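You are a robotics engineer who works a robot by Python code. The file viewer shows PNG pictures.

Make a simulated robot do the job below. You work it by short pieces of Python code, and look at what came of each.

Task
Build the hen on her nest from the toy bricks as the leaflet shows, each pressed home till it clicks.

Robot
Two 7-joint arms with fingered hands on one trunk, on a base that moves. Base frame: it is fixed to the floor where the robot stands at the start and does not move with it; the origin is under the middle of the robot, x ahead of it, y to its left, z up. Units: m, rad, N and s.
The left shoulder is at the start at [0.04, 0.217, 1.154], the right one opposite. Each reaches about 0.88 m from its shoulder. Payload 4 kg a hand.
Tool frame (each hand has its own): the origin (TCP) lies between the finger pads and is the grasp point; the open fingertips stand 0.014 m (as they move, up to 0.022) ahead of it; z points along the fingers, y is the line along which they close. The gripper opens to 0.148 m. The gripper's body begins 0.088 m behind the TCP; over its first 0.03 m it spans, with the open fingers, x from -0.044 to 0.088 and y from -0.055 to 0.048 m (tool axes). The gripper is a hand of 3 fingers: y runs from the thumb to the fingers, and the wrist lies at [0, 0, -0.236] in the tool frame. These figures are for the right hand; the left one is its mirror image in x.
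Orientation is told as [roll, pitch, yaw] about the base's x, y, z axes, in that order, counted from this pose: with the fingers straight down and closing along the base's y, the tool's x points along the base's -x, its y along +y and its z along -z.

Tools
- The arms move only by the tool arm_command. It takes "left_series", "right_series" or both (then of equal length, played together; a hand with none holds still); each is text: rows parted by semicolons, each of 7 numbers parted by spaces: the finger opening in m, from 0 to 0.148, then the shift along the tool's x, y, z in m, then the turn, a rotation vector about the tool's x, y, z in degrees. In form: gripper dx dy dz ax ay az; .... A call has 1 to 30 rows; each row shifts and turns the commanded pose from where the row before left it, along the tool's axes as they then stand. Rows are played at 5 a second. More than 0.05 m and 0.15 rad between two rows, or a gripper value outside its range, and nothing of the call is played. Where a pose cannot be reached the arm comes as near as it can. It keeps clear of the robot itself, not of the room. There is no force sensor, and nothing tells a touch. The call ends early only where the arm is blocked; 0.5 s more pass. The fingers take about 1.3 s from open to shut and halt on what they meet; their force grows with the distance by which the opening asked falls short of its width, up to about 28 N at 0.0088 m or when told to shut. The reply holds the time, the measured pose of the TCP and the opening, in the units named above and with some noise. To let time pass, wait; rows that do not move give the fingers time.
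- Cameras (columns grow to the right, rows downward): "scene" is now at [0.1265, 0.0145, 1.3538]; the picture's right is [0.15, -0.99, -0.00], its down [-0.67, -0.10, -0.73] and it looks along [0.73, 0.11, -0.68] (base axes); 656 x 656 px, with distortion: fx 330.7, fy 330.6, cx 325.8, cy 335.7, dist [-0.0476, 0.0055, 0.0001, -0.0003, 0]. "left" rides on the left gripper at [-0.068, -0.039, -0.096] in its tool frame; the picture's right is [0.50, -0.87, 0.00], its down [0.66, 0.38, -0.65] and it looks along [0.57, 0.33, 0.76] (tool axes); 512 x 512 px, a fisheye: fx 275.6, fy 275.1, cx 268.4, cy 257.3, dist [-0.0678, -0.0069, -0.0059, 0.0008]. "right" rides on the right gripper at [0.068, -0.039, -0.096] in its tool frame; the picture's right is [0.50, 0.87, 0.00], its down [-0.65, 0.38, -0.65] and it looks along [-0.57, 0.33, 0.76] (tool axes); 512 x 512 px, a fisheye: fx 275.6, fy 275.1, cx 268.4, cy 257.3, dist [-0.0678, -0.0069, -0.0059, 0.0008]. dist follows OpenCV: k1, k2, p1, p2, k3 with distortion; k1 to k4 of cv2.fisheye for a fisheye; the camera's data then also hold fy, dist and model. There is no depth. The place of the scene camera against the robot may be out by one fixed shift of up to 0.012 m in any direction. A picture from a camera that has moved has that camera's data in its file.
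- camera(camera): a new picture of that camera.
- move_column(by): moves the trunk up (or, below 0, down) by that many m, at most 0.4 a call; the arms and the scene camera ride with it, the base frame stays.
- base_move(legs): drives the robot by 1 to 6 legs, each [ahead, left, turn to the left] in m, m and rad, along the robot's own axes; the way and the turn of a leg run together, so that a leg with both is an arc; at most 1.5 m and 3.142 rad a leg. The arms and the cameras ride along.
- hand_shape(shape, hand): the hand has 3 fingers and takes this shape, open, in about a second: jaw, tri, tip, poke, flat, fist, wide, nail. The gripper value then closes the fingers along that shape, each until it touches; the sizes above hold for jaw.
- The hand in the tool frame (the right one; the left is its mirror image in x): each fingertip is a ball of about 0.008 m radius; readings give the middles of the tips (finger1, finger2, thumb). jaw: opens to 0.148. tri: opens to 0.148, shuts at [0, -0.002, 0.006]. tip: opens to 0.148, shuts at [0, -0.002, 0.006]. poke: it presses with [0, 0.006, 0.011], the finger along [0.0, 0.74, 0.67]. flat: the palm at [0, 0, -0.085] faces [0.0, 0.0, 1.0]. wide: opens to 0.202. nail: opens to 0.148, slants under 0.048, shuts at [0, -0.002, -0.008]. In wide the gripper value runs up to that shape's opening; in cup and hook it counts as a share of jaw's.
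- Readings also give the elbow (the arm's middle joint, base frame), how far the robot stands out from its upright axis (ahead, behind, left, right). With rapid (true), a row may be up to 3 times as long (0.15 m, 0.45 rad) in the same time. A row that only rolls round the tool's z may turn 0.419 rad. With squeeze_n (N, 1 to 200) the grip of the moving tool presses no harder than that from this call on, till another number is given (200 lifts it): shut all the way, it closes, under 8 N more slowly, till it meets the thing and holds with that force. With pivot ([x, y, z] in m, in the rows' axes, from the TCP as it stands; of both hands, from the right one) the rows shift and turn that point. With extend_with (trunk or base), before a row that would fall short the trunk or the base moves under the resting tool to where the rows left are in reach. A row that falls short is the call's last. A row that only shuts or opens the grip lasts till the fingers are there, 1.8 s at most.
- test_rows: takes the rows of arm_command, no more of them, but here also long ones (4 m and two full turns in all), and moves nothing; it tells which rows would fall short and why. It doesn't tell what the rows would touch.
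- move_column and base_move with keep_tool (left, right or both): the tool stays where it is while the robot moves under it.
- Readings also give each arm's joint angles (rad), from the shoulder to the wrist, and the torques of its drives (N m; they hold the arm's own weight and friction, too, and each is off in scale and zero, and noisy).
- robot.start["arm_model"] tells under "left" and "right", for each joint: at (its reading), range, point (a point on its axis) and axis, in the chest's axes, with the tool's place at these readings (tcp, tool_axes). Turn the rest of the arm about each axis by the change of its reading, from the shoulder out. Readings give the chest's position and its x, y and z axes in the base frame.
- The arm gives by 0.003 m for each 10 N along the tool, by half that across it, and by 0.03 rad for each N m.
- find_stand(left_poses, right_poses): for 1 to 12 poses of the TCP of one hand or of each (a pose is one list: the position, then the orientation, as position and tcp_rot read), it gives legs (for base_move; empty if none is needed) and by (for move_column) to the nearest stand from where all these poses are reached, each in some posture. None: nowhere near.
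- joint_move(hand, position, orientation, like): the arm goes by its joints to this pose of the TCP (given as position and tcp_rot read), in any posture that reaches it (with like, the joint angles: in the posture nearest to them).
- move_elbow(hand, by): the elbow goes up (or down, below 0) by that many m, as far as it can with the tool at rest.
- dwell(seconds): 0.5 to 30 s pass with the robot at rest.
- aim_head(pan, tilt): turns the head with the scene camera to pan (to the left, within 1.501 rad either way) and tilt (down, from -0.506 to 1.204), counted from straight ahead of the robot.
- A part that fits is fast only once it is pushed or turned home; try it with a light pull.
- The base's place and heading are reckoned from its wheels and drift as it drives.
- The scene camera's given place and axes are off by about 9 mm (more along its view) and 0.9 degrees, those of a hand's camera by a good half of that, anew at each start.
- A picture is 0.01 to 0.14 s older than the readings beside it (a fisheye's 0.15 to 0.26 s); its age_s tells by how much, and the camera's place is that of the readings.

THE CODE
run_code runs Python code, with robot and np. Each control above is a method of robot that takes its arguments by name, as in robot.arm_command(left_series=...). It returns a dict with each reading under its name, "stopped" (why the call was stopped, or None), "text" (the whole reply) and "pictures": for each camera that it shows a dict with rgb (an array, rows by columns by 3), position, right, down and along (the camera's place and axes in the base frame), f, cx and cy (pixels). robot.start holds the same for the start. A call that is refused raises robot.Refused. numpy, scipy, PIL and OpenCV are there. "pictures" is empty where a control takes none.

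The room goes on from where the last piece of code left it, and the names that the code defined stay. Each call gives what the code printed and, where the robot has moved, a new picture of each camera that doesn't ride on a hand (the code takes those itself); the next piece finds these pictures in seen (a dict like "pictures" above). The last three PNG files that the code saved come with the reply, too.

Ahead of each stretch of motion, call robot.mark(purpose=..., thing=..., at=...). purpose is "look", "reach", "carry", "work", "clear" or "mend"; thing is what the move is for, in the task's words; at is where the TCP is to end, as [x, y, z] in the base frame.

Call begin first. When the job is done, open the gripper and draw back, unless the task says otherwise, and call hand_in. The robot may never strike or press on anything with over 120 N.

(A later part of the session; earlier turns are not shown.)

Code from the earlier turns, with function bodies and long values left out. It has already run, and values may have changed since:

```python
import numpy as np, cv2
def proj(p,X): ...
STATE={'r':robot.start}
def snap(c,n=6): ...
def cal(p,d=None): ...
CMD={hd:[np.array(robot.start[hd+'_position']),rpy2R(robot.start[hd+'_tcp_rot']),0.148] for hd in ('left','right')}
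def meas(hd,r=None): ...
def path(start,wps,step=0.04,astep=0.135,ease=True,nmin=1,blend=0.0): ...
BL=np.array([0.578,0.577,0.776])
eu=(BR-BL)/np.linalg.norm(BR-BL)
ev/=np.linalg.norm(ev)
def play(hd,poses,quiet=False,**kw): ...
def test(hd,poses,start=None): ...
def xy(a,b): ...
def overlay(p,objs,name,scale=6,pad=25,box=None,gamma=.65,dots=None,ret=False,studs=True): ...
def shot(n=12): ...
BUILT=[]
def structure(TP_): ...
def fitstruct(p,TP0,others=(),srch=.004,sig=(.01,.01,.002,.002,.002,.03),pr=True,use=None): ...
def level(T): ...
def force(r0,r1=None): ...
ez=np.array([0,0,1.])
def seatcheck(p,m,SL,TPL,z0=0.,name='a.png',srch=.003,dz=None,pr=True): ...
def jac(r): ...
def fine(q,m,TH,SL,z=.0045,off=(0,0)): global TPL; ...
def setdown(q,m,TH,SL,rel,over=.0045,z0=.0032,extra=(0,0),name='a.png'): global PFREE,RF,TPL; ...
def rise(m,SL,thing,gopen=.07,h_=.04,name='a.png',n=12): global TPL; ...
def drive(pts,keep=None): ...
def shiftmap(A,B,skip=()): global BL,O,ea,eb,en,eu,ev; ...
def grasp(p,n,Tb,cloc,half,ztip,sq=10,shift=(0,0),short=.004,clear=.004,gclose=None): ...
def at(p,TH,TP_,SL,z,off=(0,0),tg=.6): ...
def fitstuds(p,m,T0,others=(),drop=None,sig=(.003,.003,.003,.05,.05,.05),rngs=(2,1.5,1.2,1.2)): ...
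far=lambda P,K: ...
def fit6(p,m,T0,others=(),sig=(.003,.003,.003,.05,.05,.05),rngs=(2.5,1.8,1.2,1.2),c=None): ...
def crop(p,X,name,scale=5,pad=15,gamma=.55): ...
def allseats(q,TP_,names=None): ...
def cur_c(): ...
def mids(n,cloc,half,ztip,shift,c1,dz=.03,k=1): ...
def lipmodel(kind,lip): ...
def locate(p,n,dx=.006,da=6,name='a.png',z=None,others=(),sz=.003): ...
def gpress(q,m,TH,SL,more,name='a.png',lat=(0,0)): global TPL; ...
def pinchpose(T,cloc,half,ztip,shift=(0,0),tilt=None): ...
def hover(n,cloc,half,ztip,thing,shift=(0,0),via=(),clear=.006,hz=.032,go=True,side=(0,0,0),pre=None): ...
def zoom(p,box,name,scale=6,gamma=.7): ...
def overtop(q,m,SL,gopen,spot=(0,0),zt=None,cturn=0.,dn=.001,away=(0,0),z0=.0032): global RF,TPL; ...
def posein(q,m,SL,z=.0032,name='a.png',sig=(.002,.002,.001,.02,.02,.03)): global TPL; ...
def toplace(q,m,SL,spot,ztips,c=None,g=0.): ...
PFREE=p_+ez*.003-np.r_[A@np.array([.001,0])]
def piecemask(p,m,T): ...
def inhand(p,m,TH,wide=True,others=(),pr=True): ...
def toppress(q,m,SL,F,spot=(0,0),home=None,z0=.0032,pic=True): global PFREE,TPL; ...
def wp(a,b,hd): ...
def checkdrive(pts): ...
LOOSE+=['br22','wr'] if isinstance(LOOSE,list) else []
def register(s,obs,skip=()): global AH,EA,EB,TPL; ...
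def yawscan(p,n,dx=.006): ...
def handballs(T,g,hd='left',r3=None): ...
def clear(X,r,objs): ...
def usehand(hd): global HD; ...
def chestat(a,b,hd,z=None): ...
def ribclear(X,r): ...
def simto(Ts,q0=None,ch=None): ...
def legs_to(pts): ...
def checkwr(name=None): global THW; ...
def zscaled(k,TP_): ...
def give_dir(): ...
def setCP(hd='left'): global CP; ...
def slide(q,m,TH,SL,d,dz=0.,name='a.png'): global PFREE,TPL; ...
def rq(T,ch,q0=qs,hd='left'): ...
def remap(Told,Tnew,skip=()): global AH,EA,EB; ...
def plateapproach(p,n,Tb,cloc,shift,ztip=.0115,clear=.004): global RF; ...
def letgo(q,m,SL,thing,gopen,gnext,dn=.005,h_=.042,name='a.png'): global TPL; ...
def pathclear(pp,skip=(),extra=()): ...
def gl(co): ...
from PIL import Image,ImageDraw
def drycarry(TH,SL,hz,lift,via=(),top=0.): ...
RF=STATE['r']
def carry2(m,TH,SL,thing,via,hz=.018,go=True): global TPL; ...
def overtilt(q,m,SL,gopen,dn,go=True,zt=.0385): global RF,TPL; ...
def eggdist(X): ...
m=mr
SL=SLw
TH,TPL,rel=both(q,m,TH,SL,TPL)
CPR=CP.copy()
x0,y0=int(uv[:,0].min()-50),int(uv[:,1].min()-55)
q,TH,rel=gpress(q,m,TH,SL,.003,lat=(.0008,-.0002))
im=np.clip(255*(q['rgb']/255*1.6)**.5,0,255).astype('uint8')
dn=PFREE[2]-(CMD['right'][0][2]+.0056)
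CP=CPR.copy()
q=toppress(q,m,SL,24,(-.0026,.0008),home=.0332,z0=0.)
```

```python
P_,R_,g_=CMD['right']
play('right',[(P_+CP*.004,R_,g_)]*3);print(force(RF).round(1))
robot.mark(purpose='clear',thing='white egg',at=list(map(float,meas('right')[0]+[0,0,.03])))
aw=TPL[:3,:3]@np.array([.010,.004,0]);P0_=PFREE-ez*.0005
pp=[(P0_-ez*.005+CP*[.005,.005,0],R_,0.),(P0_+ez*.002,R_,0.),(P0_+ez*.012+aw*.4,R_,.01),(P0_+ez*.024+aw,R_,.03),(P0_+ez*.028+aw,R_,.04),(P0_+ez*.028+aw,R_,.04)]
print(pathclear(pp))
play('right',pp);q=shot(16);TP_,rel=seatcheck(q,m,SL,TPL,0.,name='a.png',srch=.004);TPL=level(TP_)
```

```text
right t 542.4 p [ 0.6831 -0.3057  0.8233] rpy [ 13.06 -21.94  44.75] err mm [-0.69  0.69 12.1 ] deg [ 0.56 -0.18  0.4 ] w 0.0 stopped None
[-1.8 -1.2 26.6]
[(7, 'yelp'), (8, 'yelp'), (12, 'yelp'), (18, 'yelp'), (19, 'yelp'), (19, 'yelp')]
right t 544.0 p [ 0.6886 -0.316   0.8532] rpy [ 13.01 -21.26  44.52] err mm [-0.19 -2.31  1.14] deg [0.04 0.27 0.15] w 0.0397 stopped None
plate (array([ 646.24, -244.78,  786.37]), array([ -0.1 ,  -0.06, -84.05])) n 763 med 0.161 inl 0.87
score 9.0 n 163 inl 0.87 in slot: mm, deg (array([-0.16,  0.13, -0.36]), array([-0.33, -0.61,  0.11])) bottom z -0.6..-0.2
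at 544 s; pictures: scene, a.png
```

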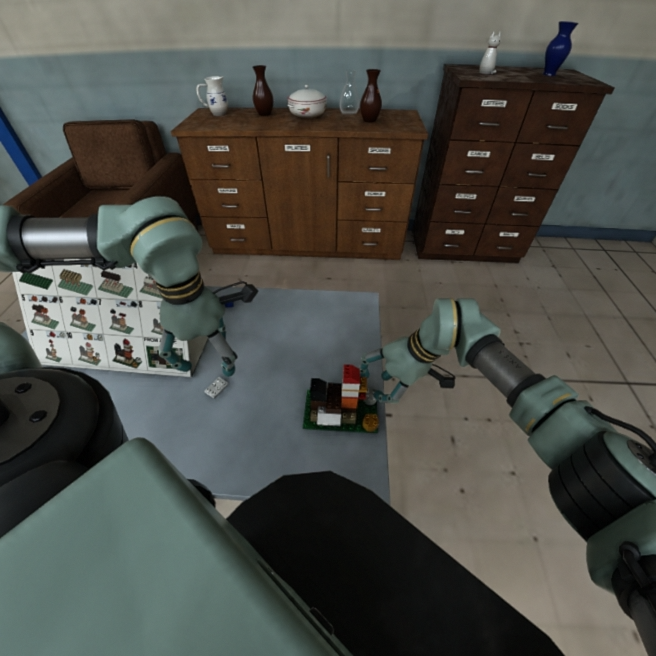

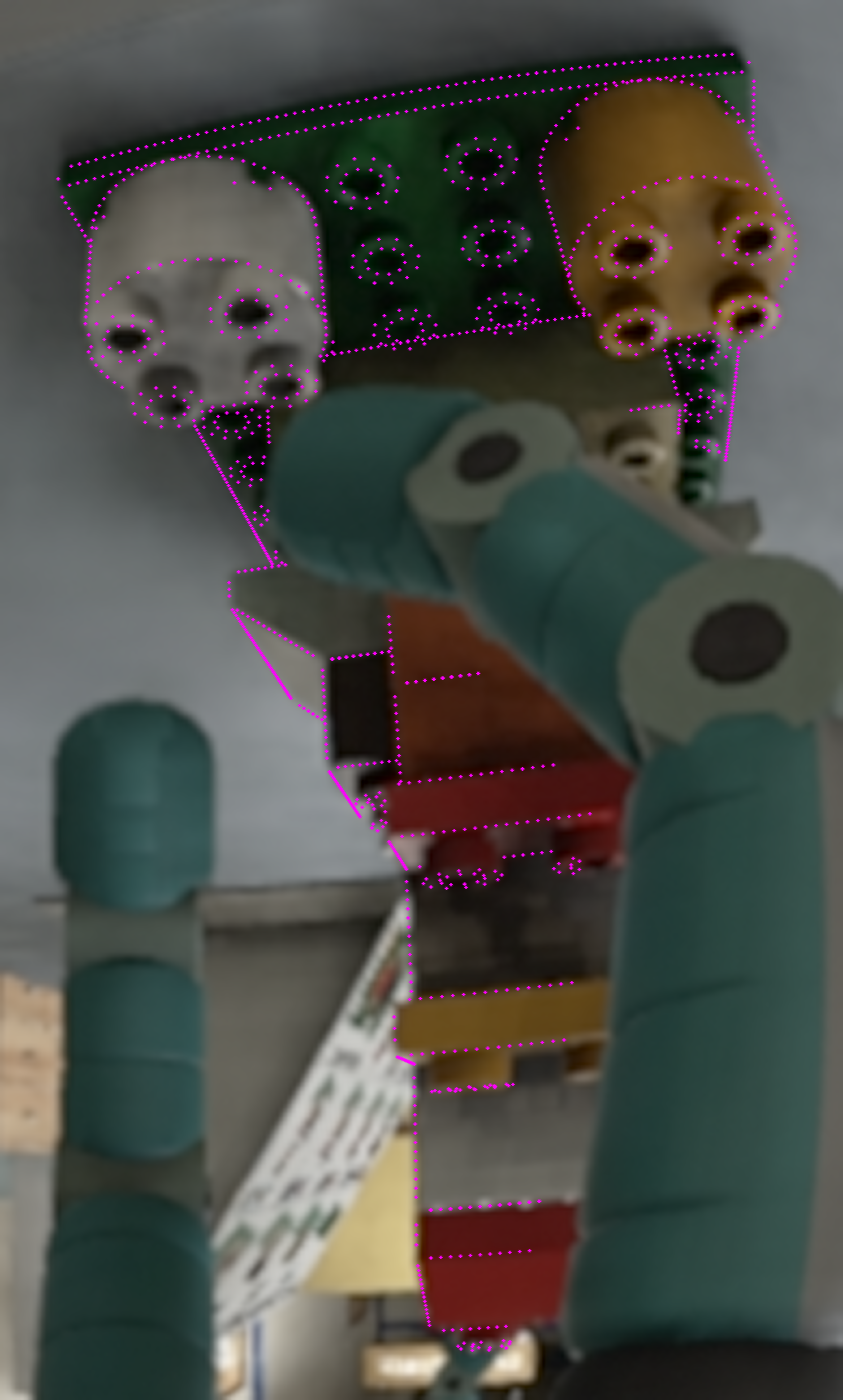

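```python
BUILT.append(('wr',m,SL))
P_,R_,g_=CMD['right'];restR=(np.r_[xy(.15,-.15),.93],R_,.09)
pp=path(CMD['right'],[(P_+TPL[:3,:3]@np.array([.06,.0,.03]),R_,.05),restR],blend=1.);t=test('right',pp);pc=pathclear(pp);print(t,pc)
assert 'every row' in t and min(a for a,b in pc)>15
robot.mark(purpose='clear',thing='hen',at=list(map(float,restR[0])))
play('right',pp+[pp[-1]])
q=shot(20);TPL=level(fitstruct(q,TPL,[],.005));overlay(q,structure(TPL),'a.png',6,15)
s_=snap('scene',24);im=np.clip(255*(s_['rgb']/255*1.3)**.7,0,255).astype('uint8')
Image.fromarray(im).crop((290,350,400,450)).resize((990,900),Image.LANCZOS).save('b.png')
Image.fromarray(im).crop((0,235,240,390)).resize((1440,930),Image.LANCZOS).save('c.png')
```

```text
every row is in reach [(20, 'yelp'), (38, 'yelp'), (63, 'yelp'), (91, 'yelp'), (119, 'yelp'), (140, 'yelp'), (148, 'yelp')]
right t 546.0 p [ 0.6336 -0.4949  0.9296] rpy [ 13.01 -21.37  44.52] err mm [ 0.19 -1.27 -0.4 ] deg [0.12 0.19 0.15] w 0.0887 stopped None
plate (array([ 643.17, -246.75,  785.18]), array([ -0.08,  -0.03, -84.22])) n 1836 med 0.208 inl 0.81
at 546 s; pictures: scene, a.png, b.png, c.png
```

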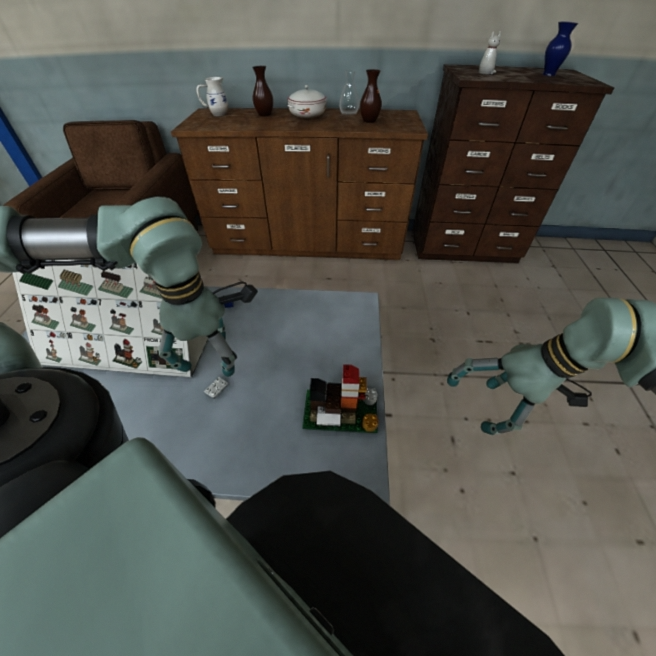

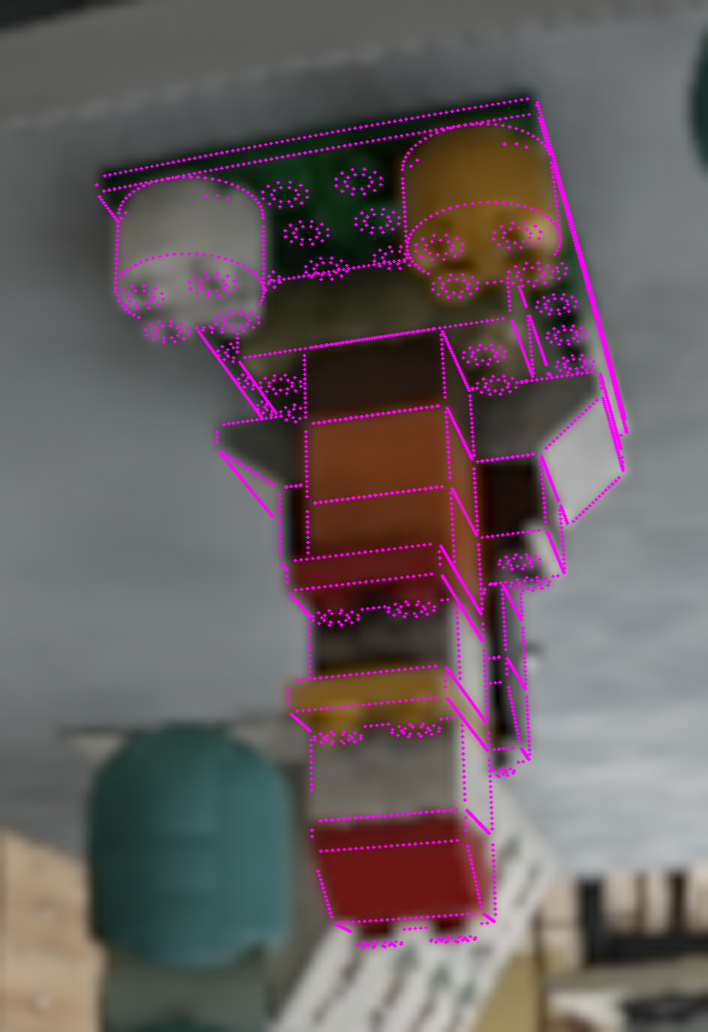

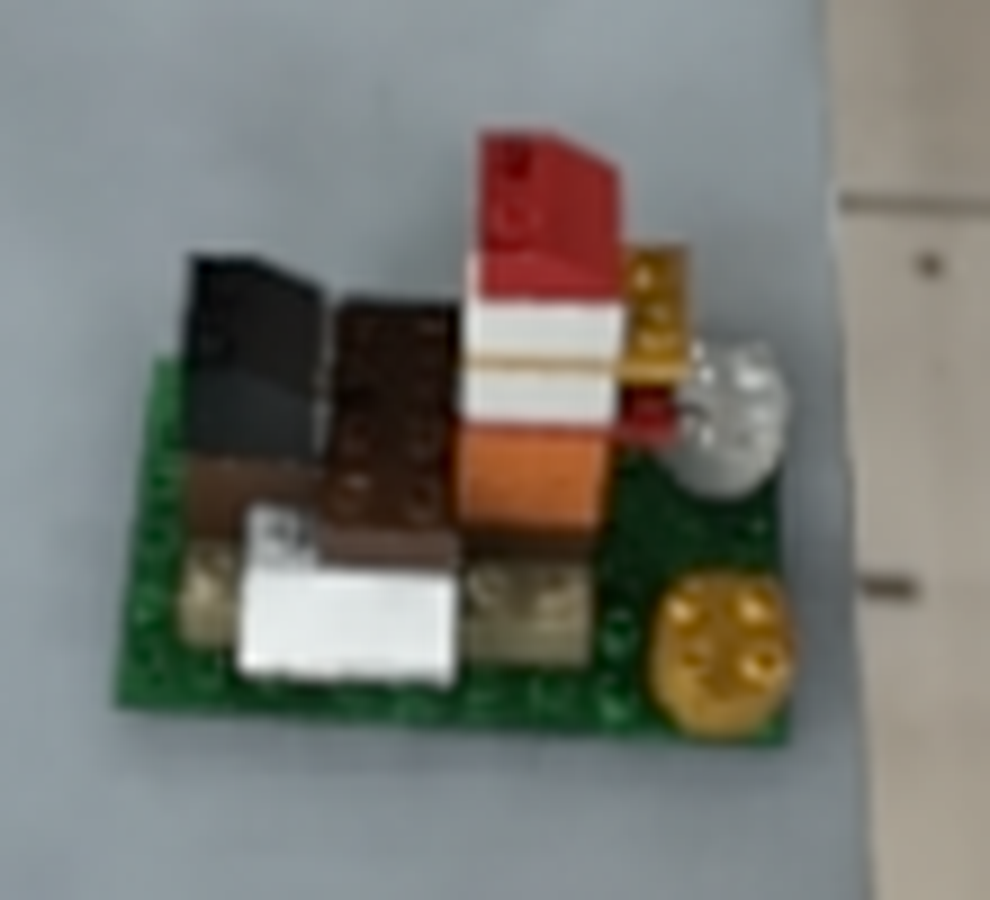

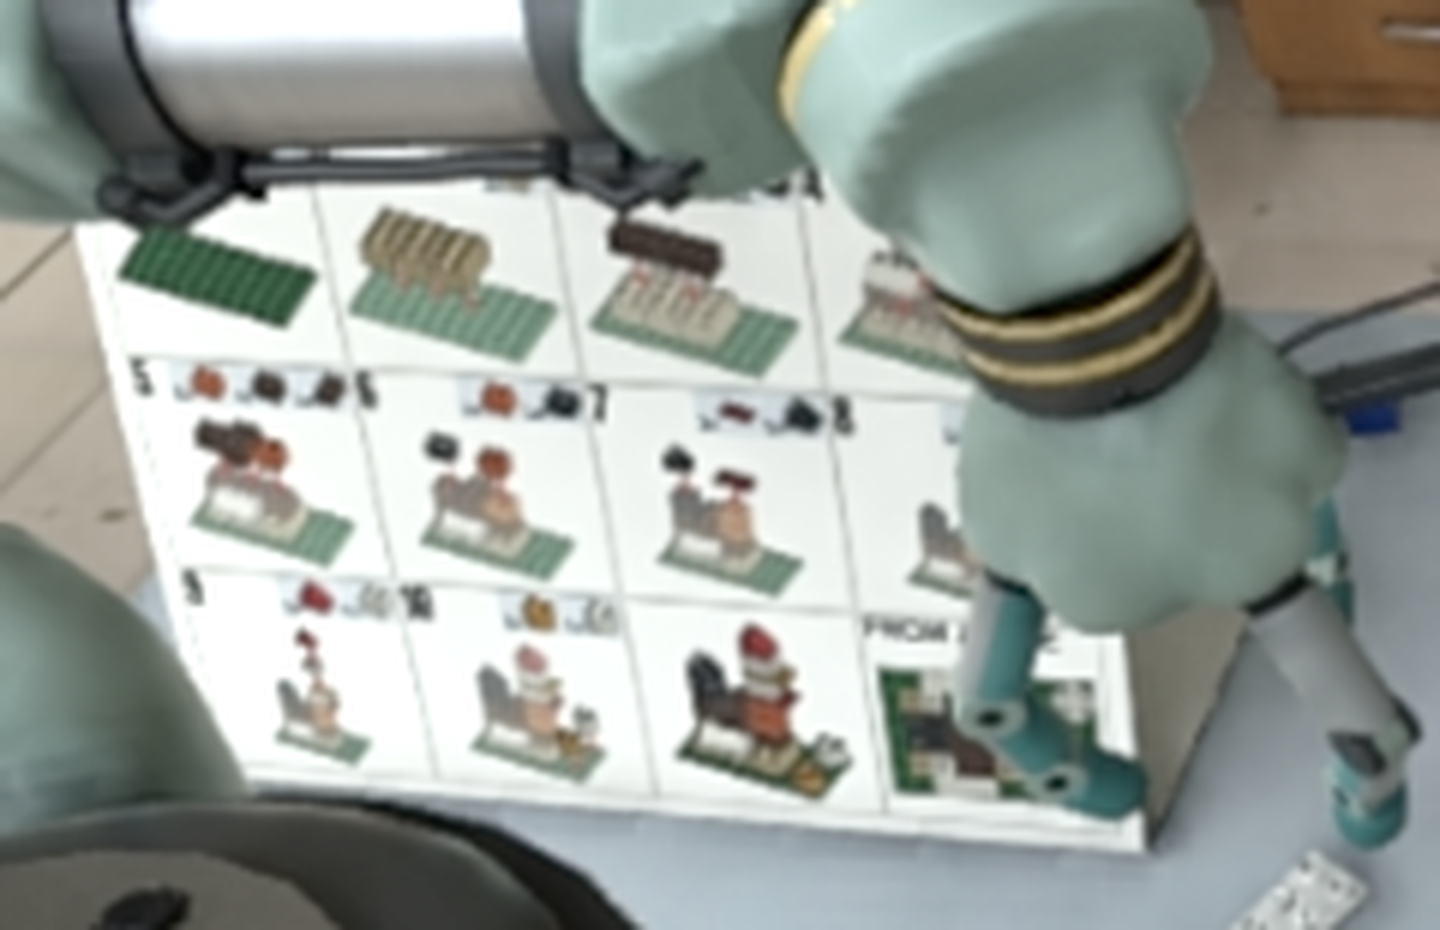

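```python
pl=snap('left',24);c_=cal(pl)
def rect(p,c_,u0,u1,v0,v1,s=5000):
    U,V=np.meshgrid(np.arange(u0,u1,1/s),np.arange(v1,v0,-1/s));X=BL+U[...,None]*eu+V[...,None]*ev
    uv=proj(c_,X.reshape(-1,3)).reshape(*U.shape,2).astype(np.float32)
    import cv2;return cv2.remap(p['rgb'].astype(np.float32),uv[...,0],uv[...,1],cv2.INTER_CUBIC)
im=rect(pl,c_,.10,.44,-.01,.14,4000);Image.fromarray(np.clip(255*(np.clip(im,0,255)/255*1.2)**.7,0,255).astype('uint8')).save('a.png')
Image.fromarray(np.clip(pl['rgb'],0,255).astype('uint8')).resize((1024,1024),Image.BICUBIC).save('b.png')
print(STATE['r']['left_gripper_width'],STATE['r']['right_gripper_width'],[n for n,_,_ in BUILT],LOOSE)
```

```text
0.0698 0.0887 ['tanA', 'tanB', 'tanC', 'brA', 'brB', 'wingF', 'wingN', 'br24', 'or1', 'br22', 'or2', 'blk', 'blks', 'redp', 'w22a', 'yelp', 'w22b', 'reds', 'yr', 'wr'] ['blue', 'wp']
at 546 s; pictures: a.png, b.png
```

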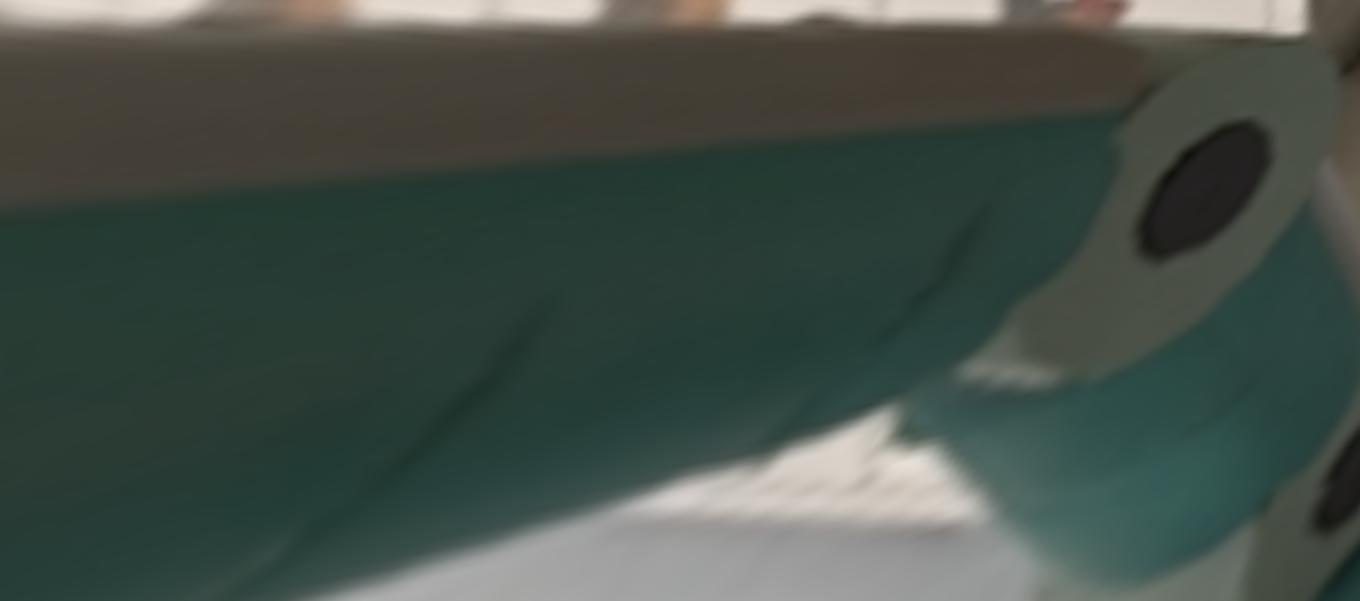

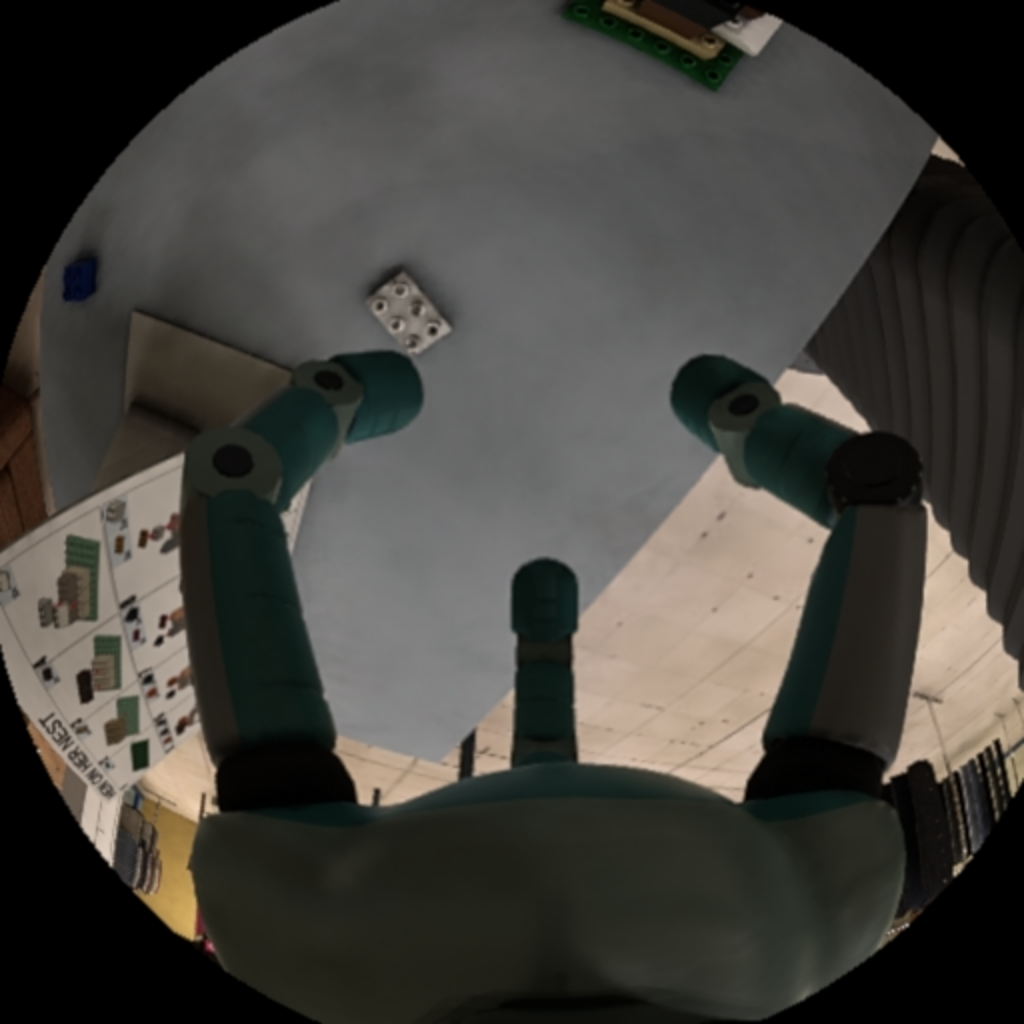

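Request:
hand_in()

```text
Handed in.
```

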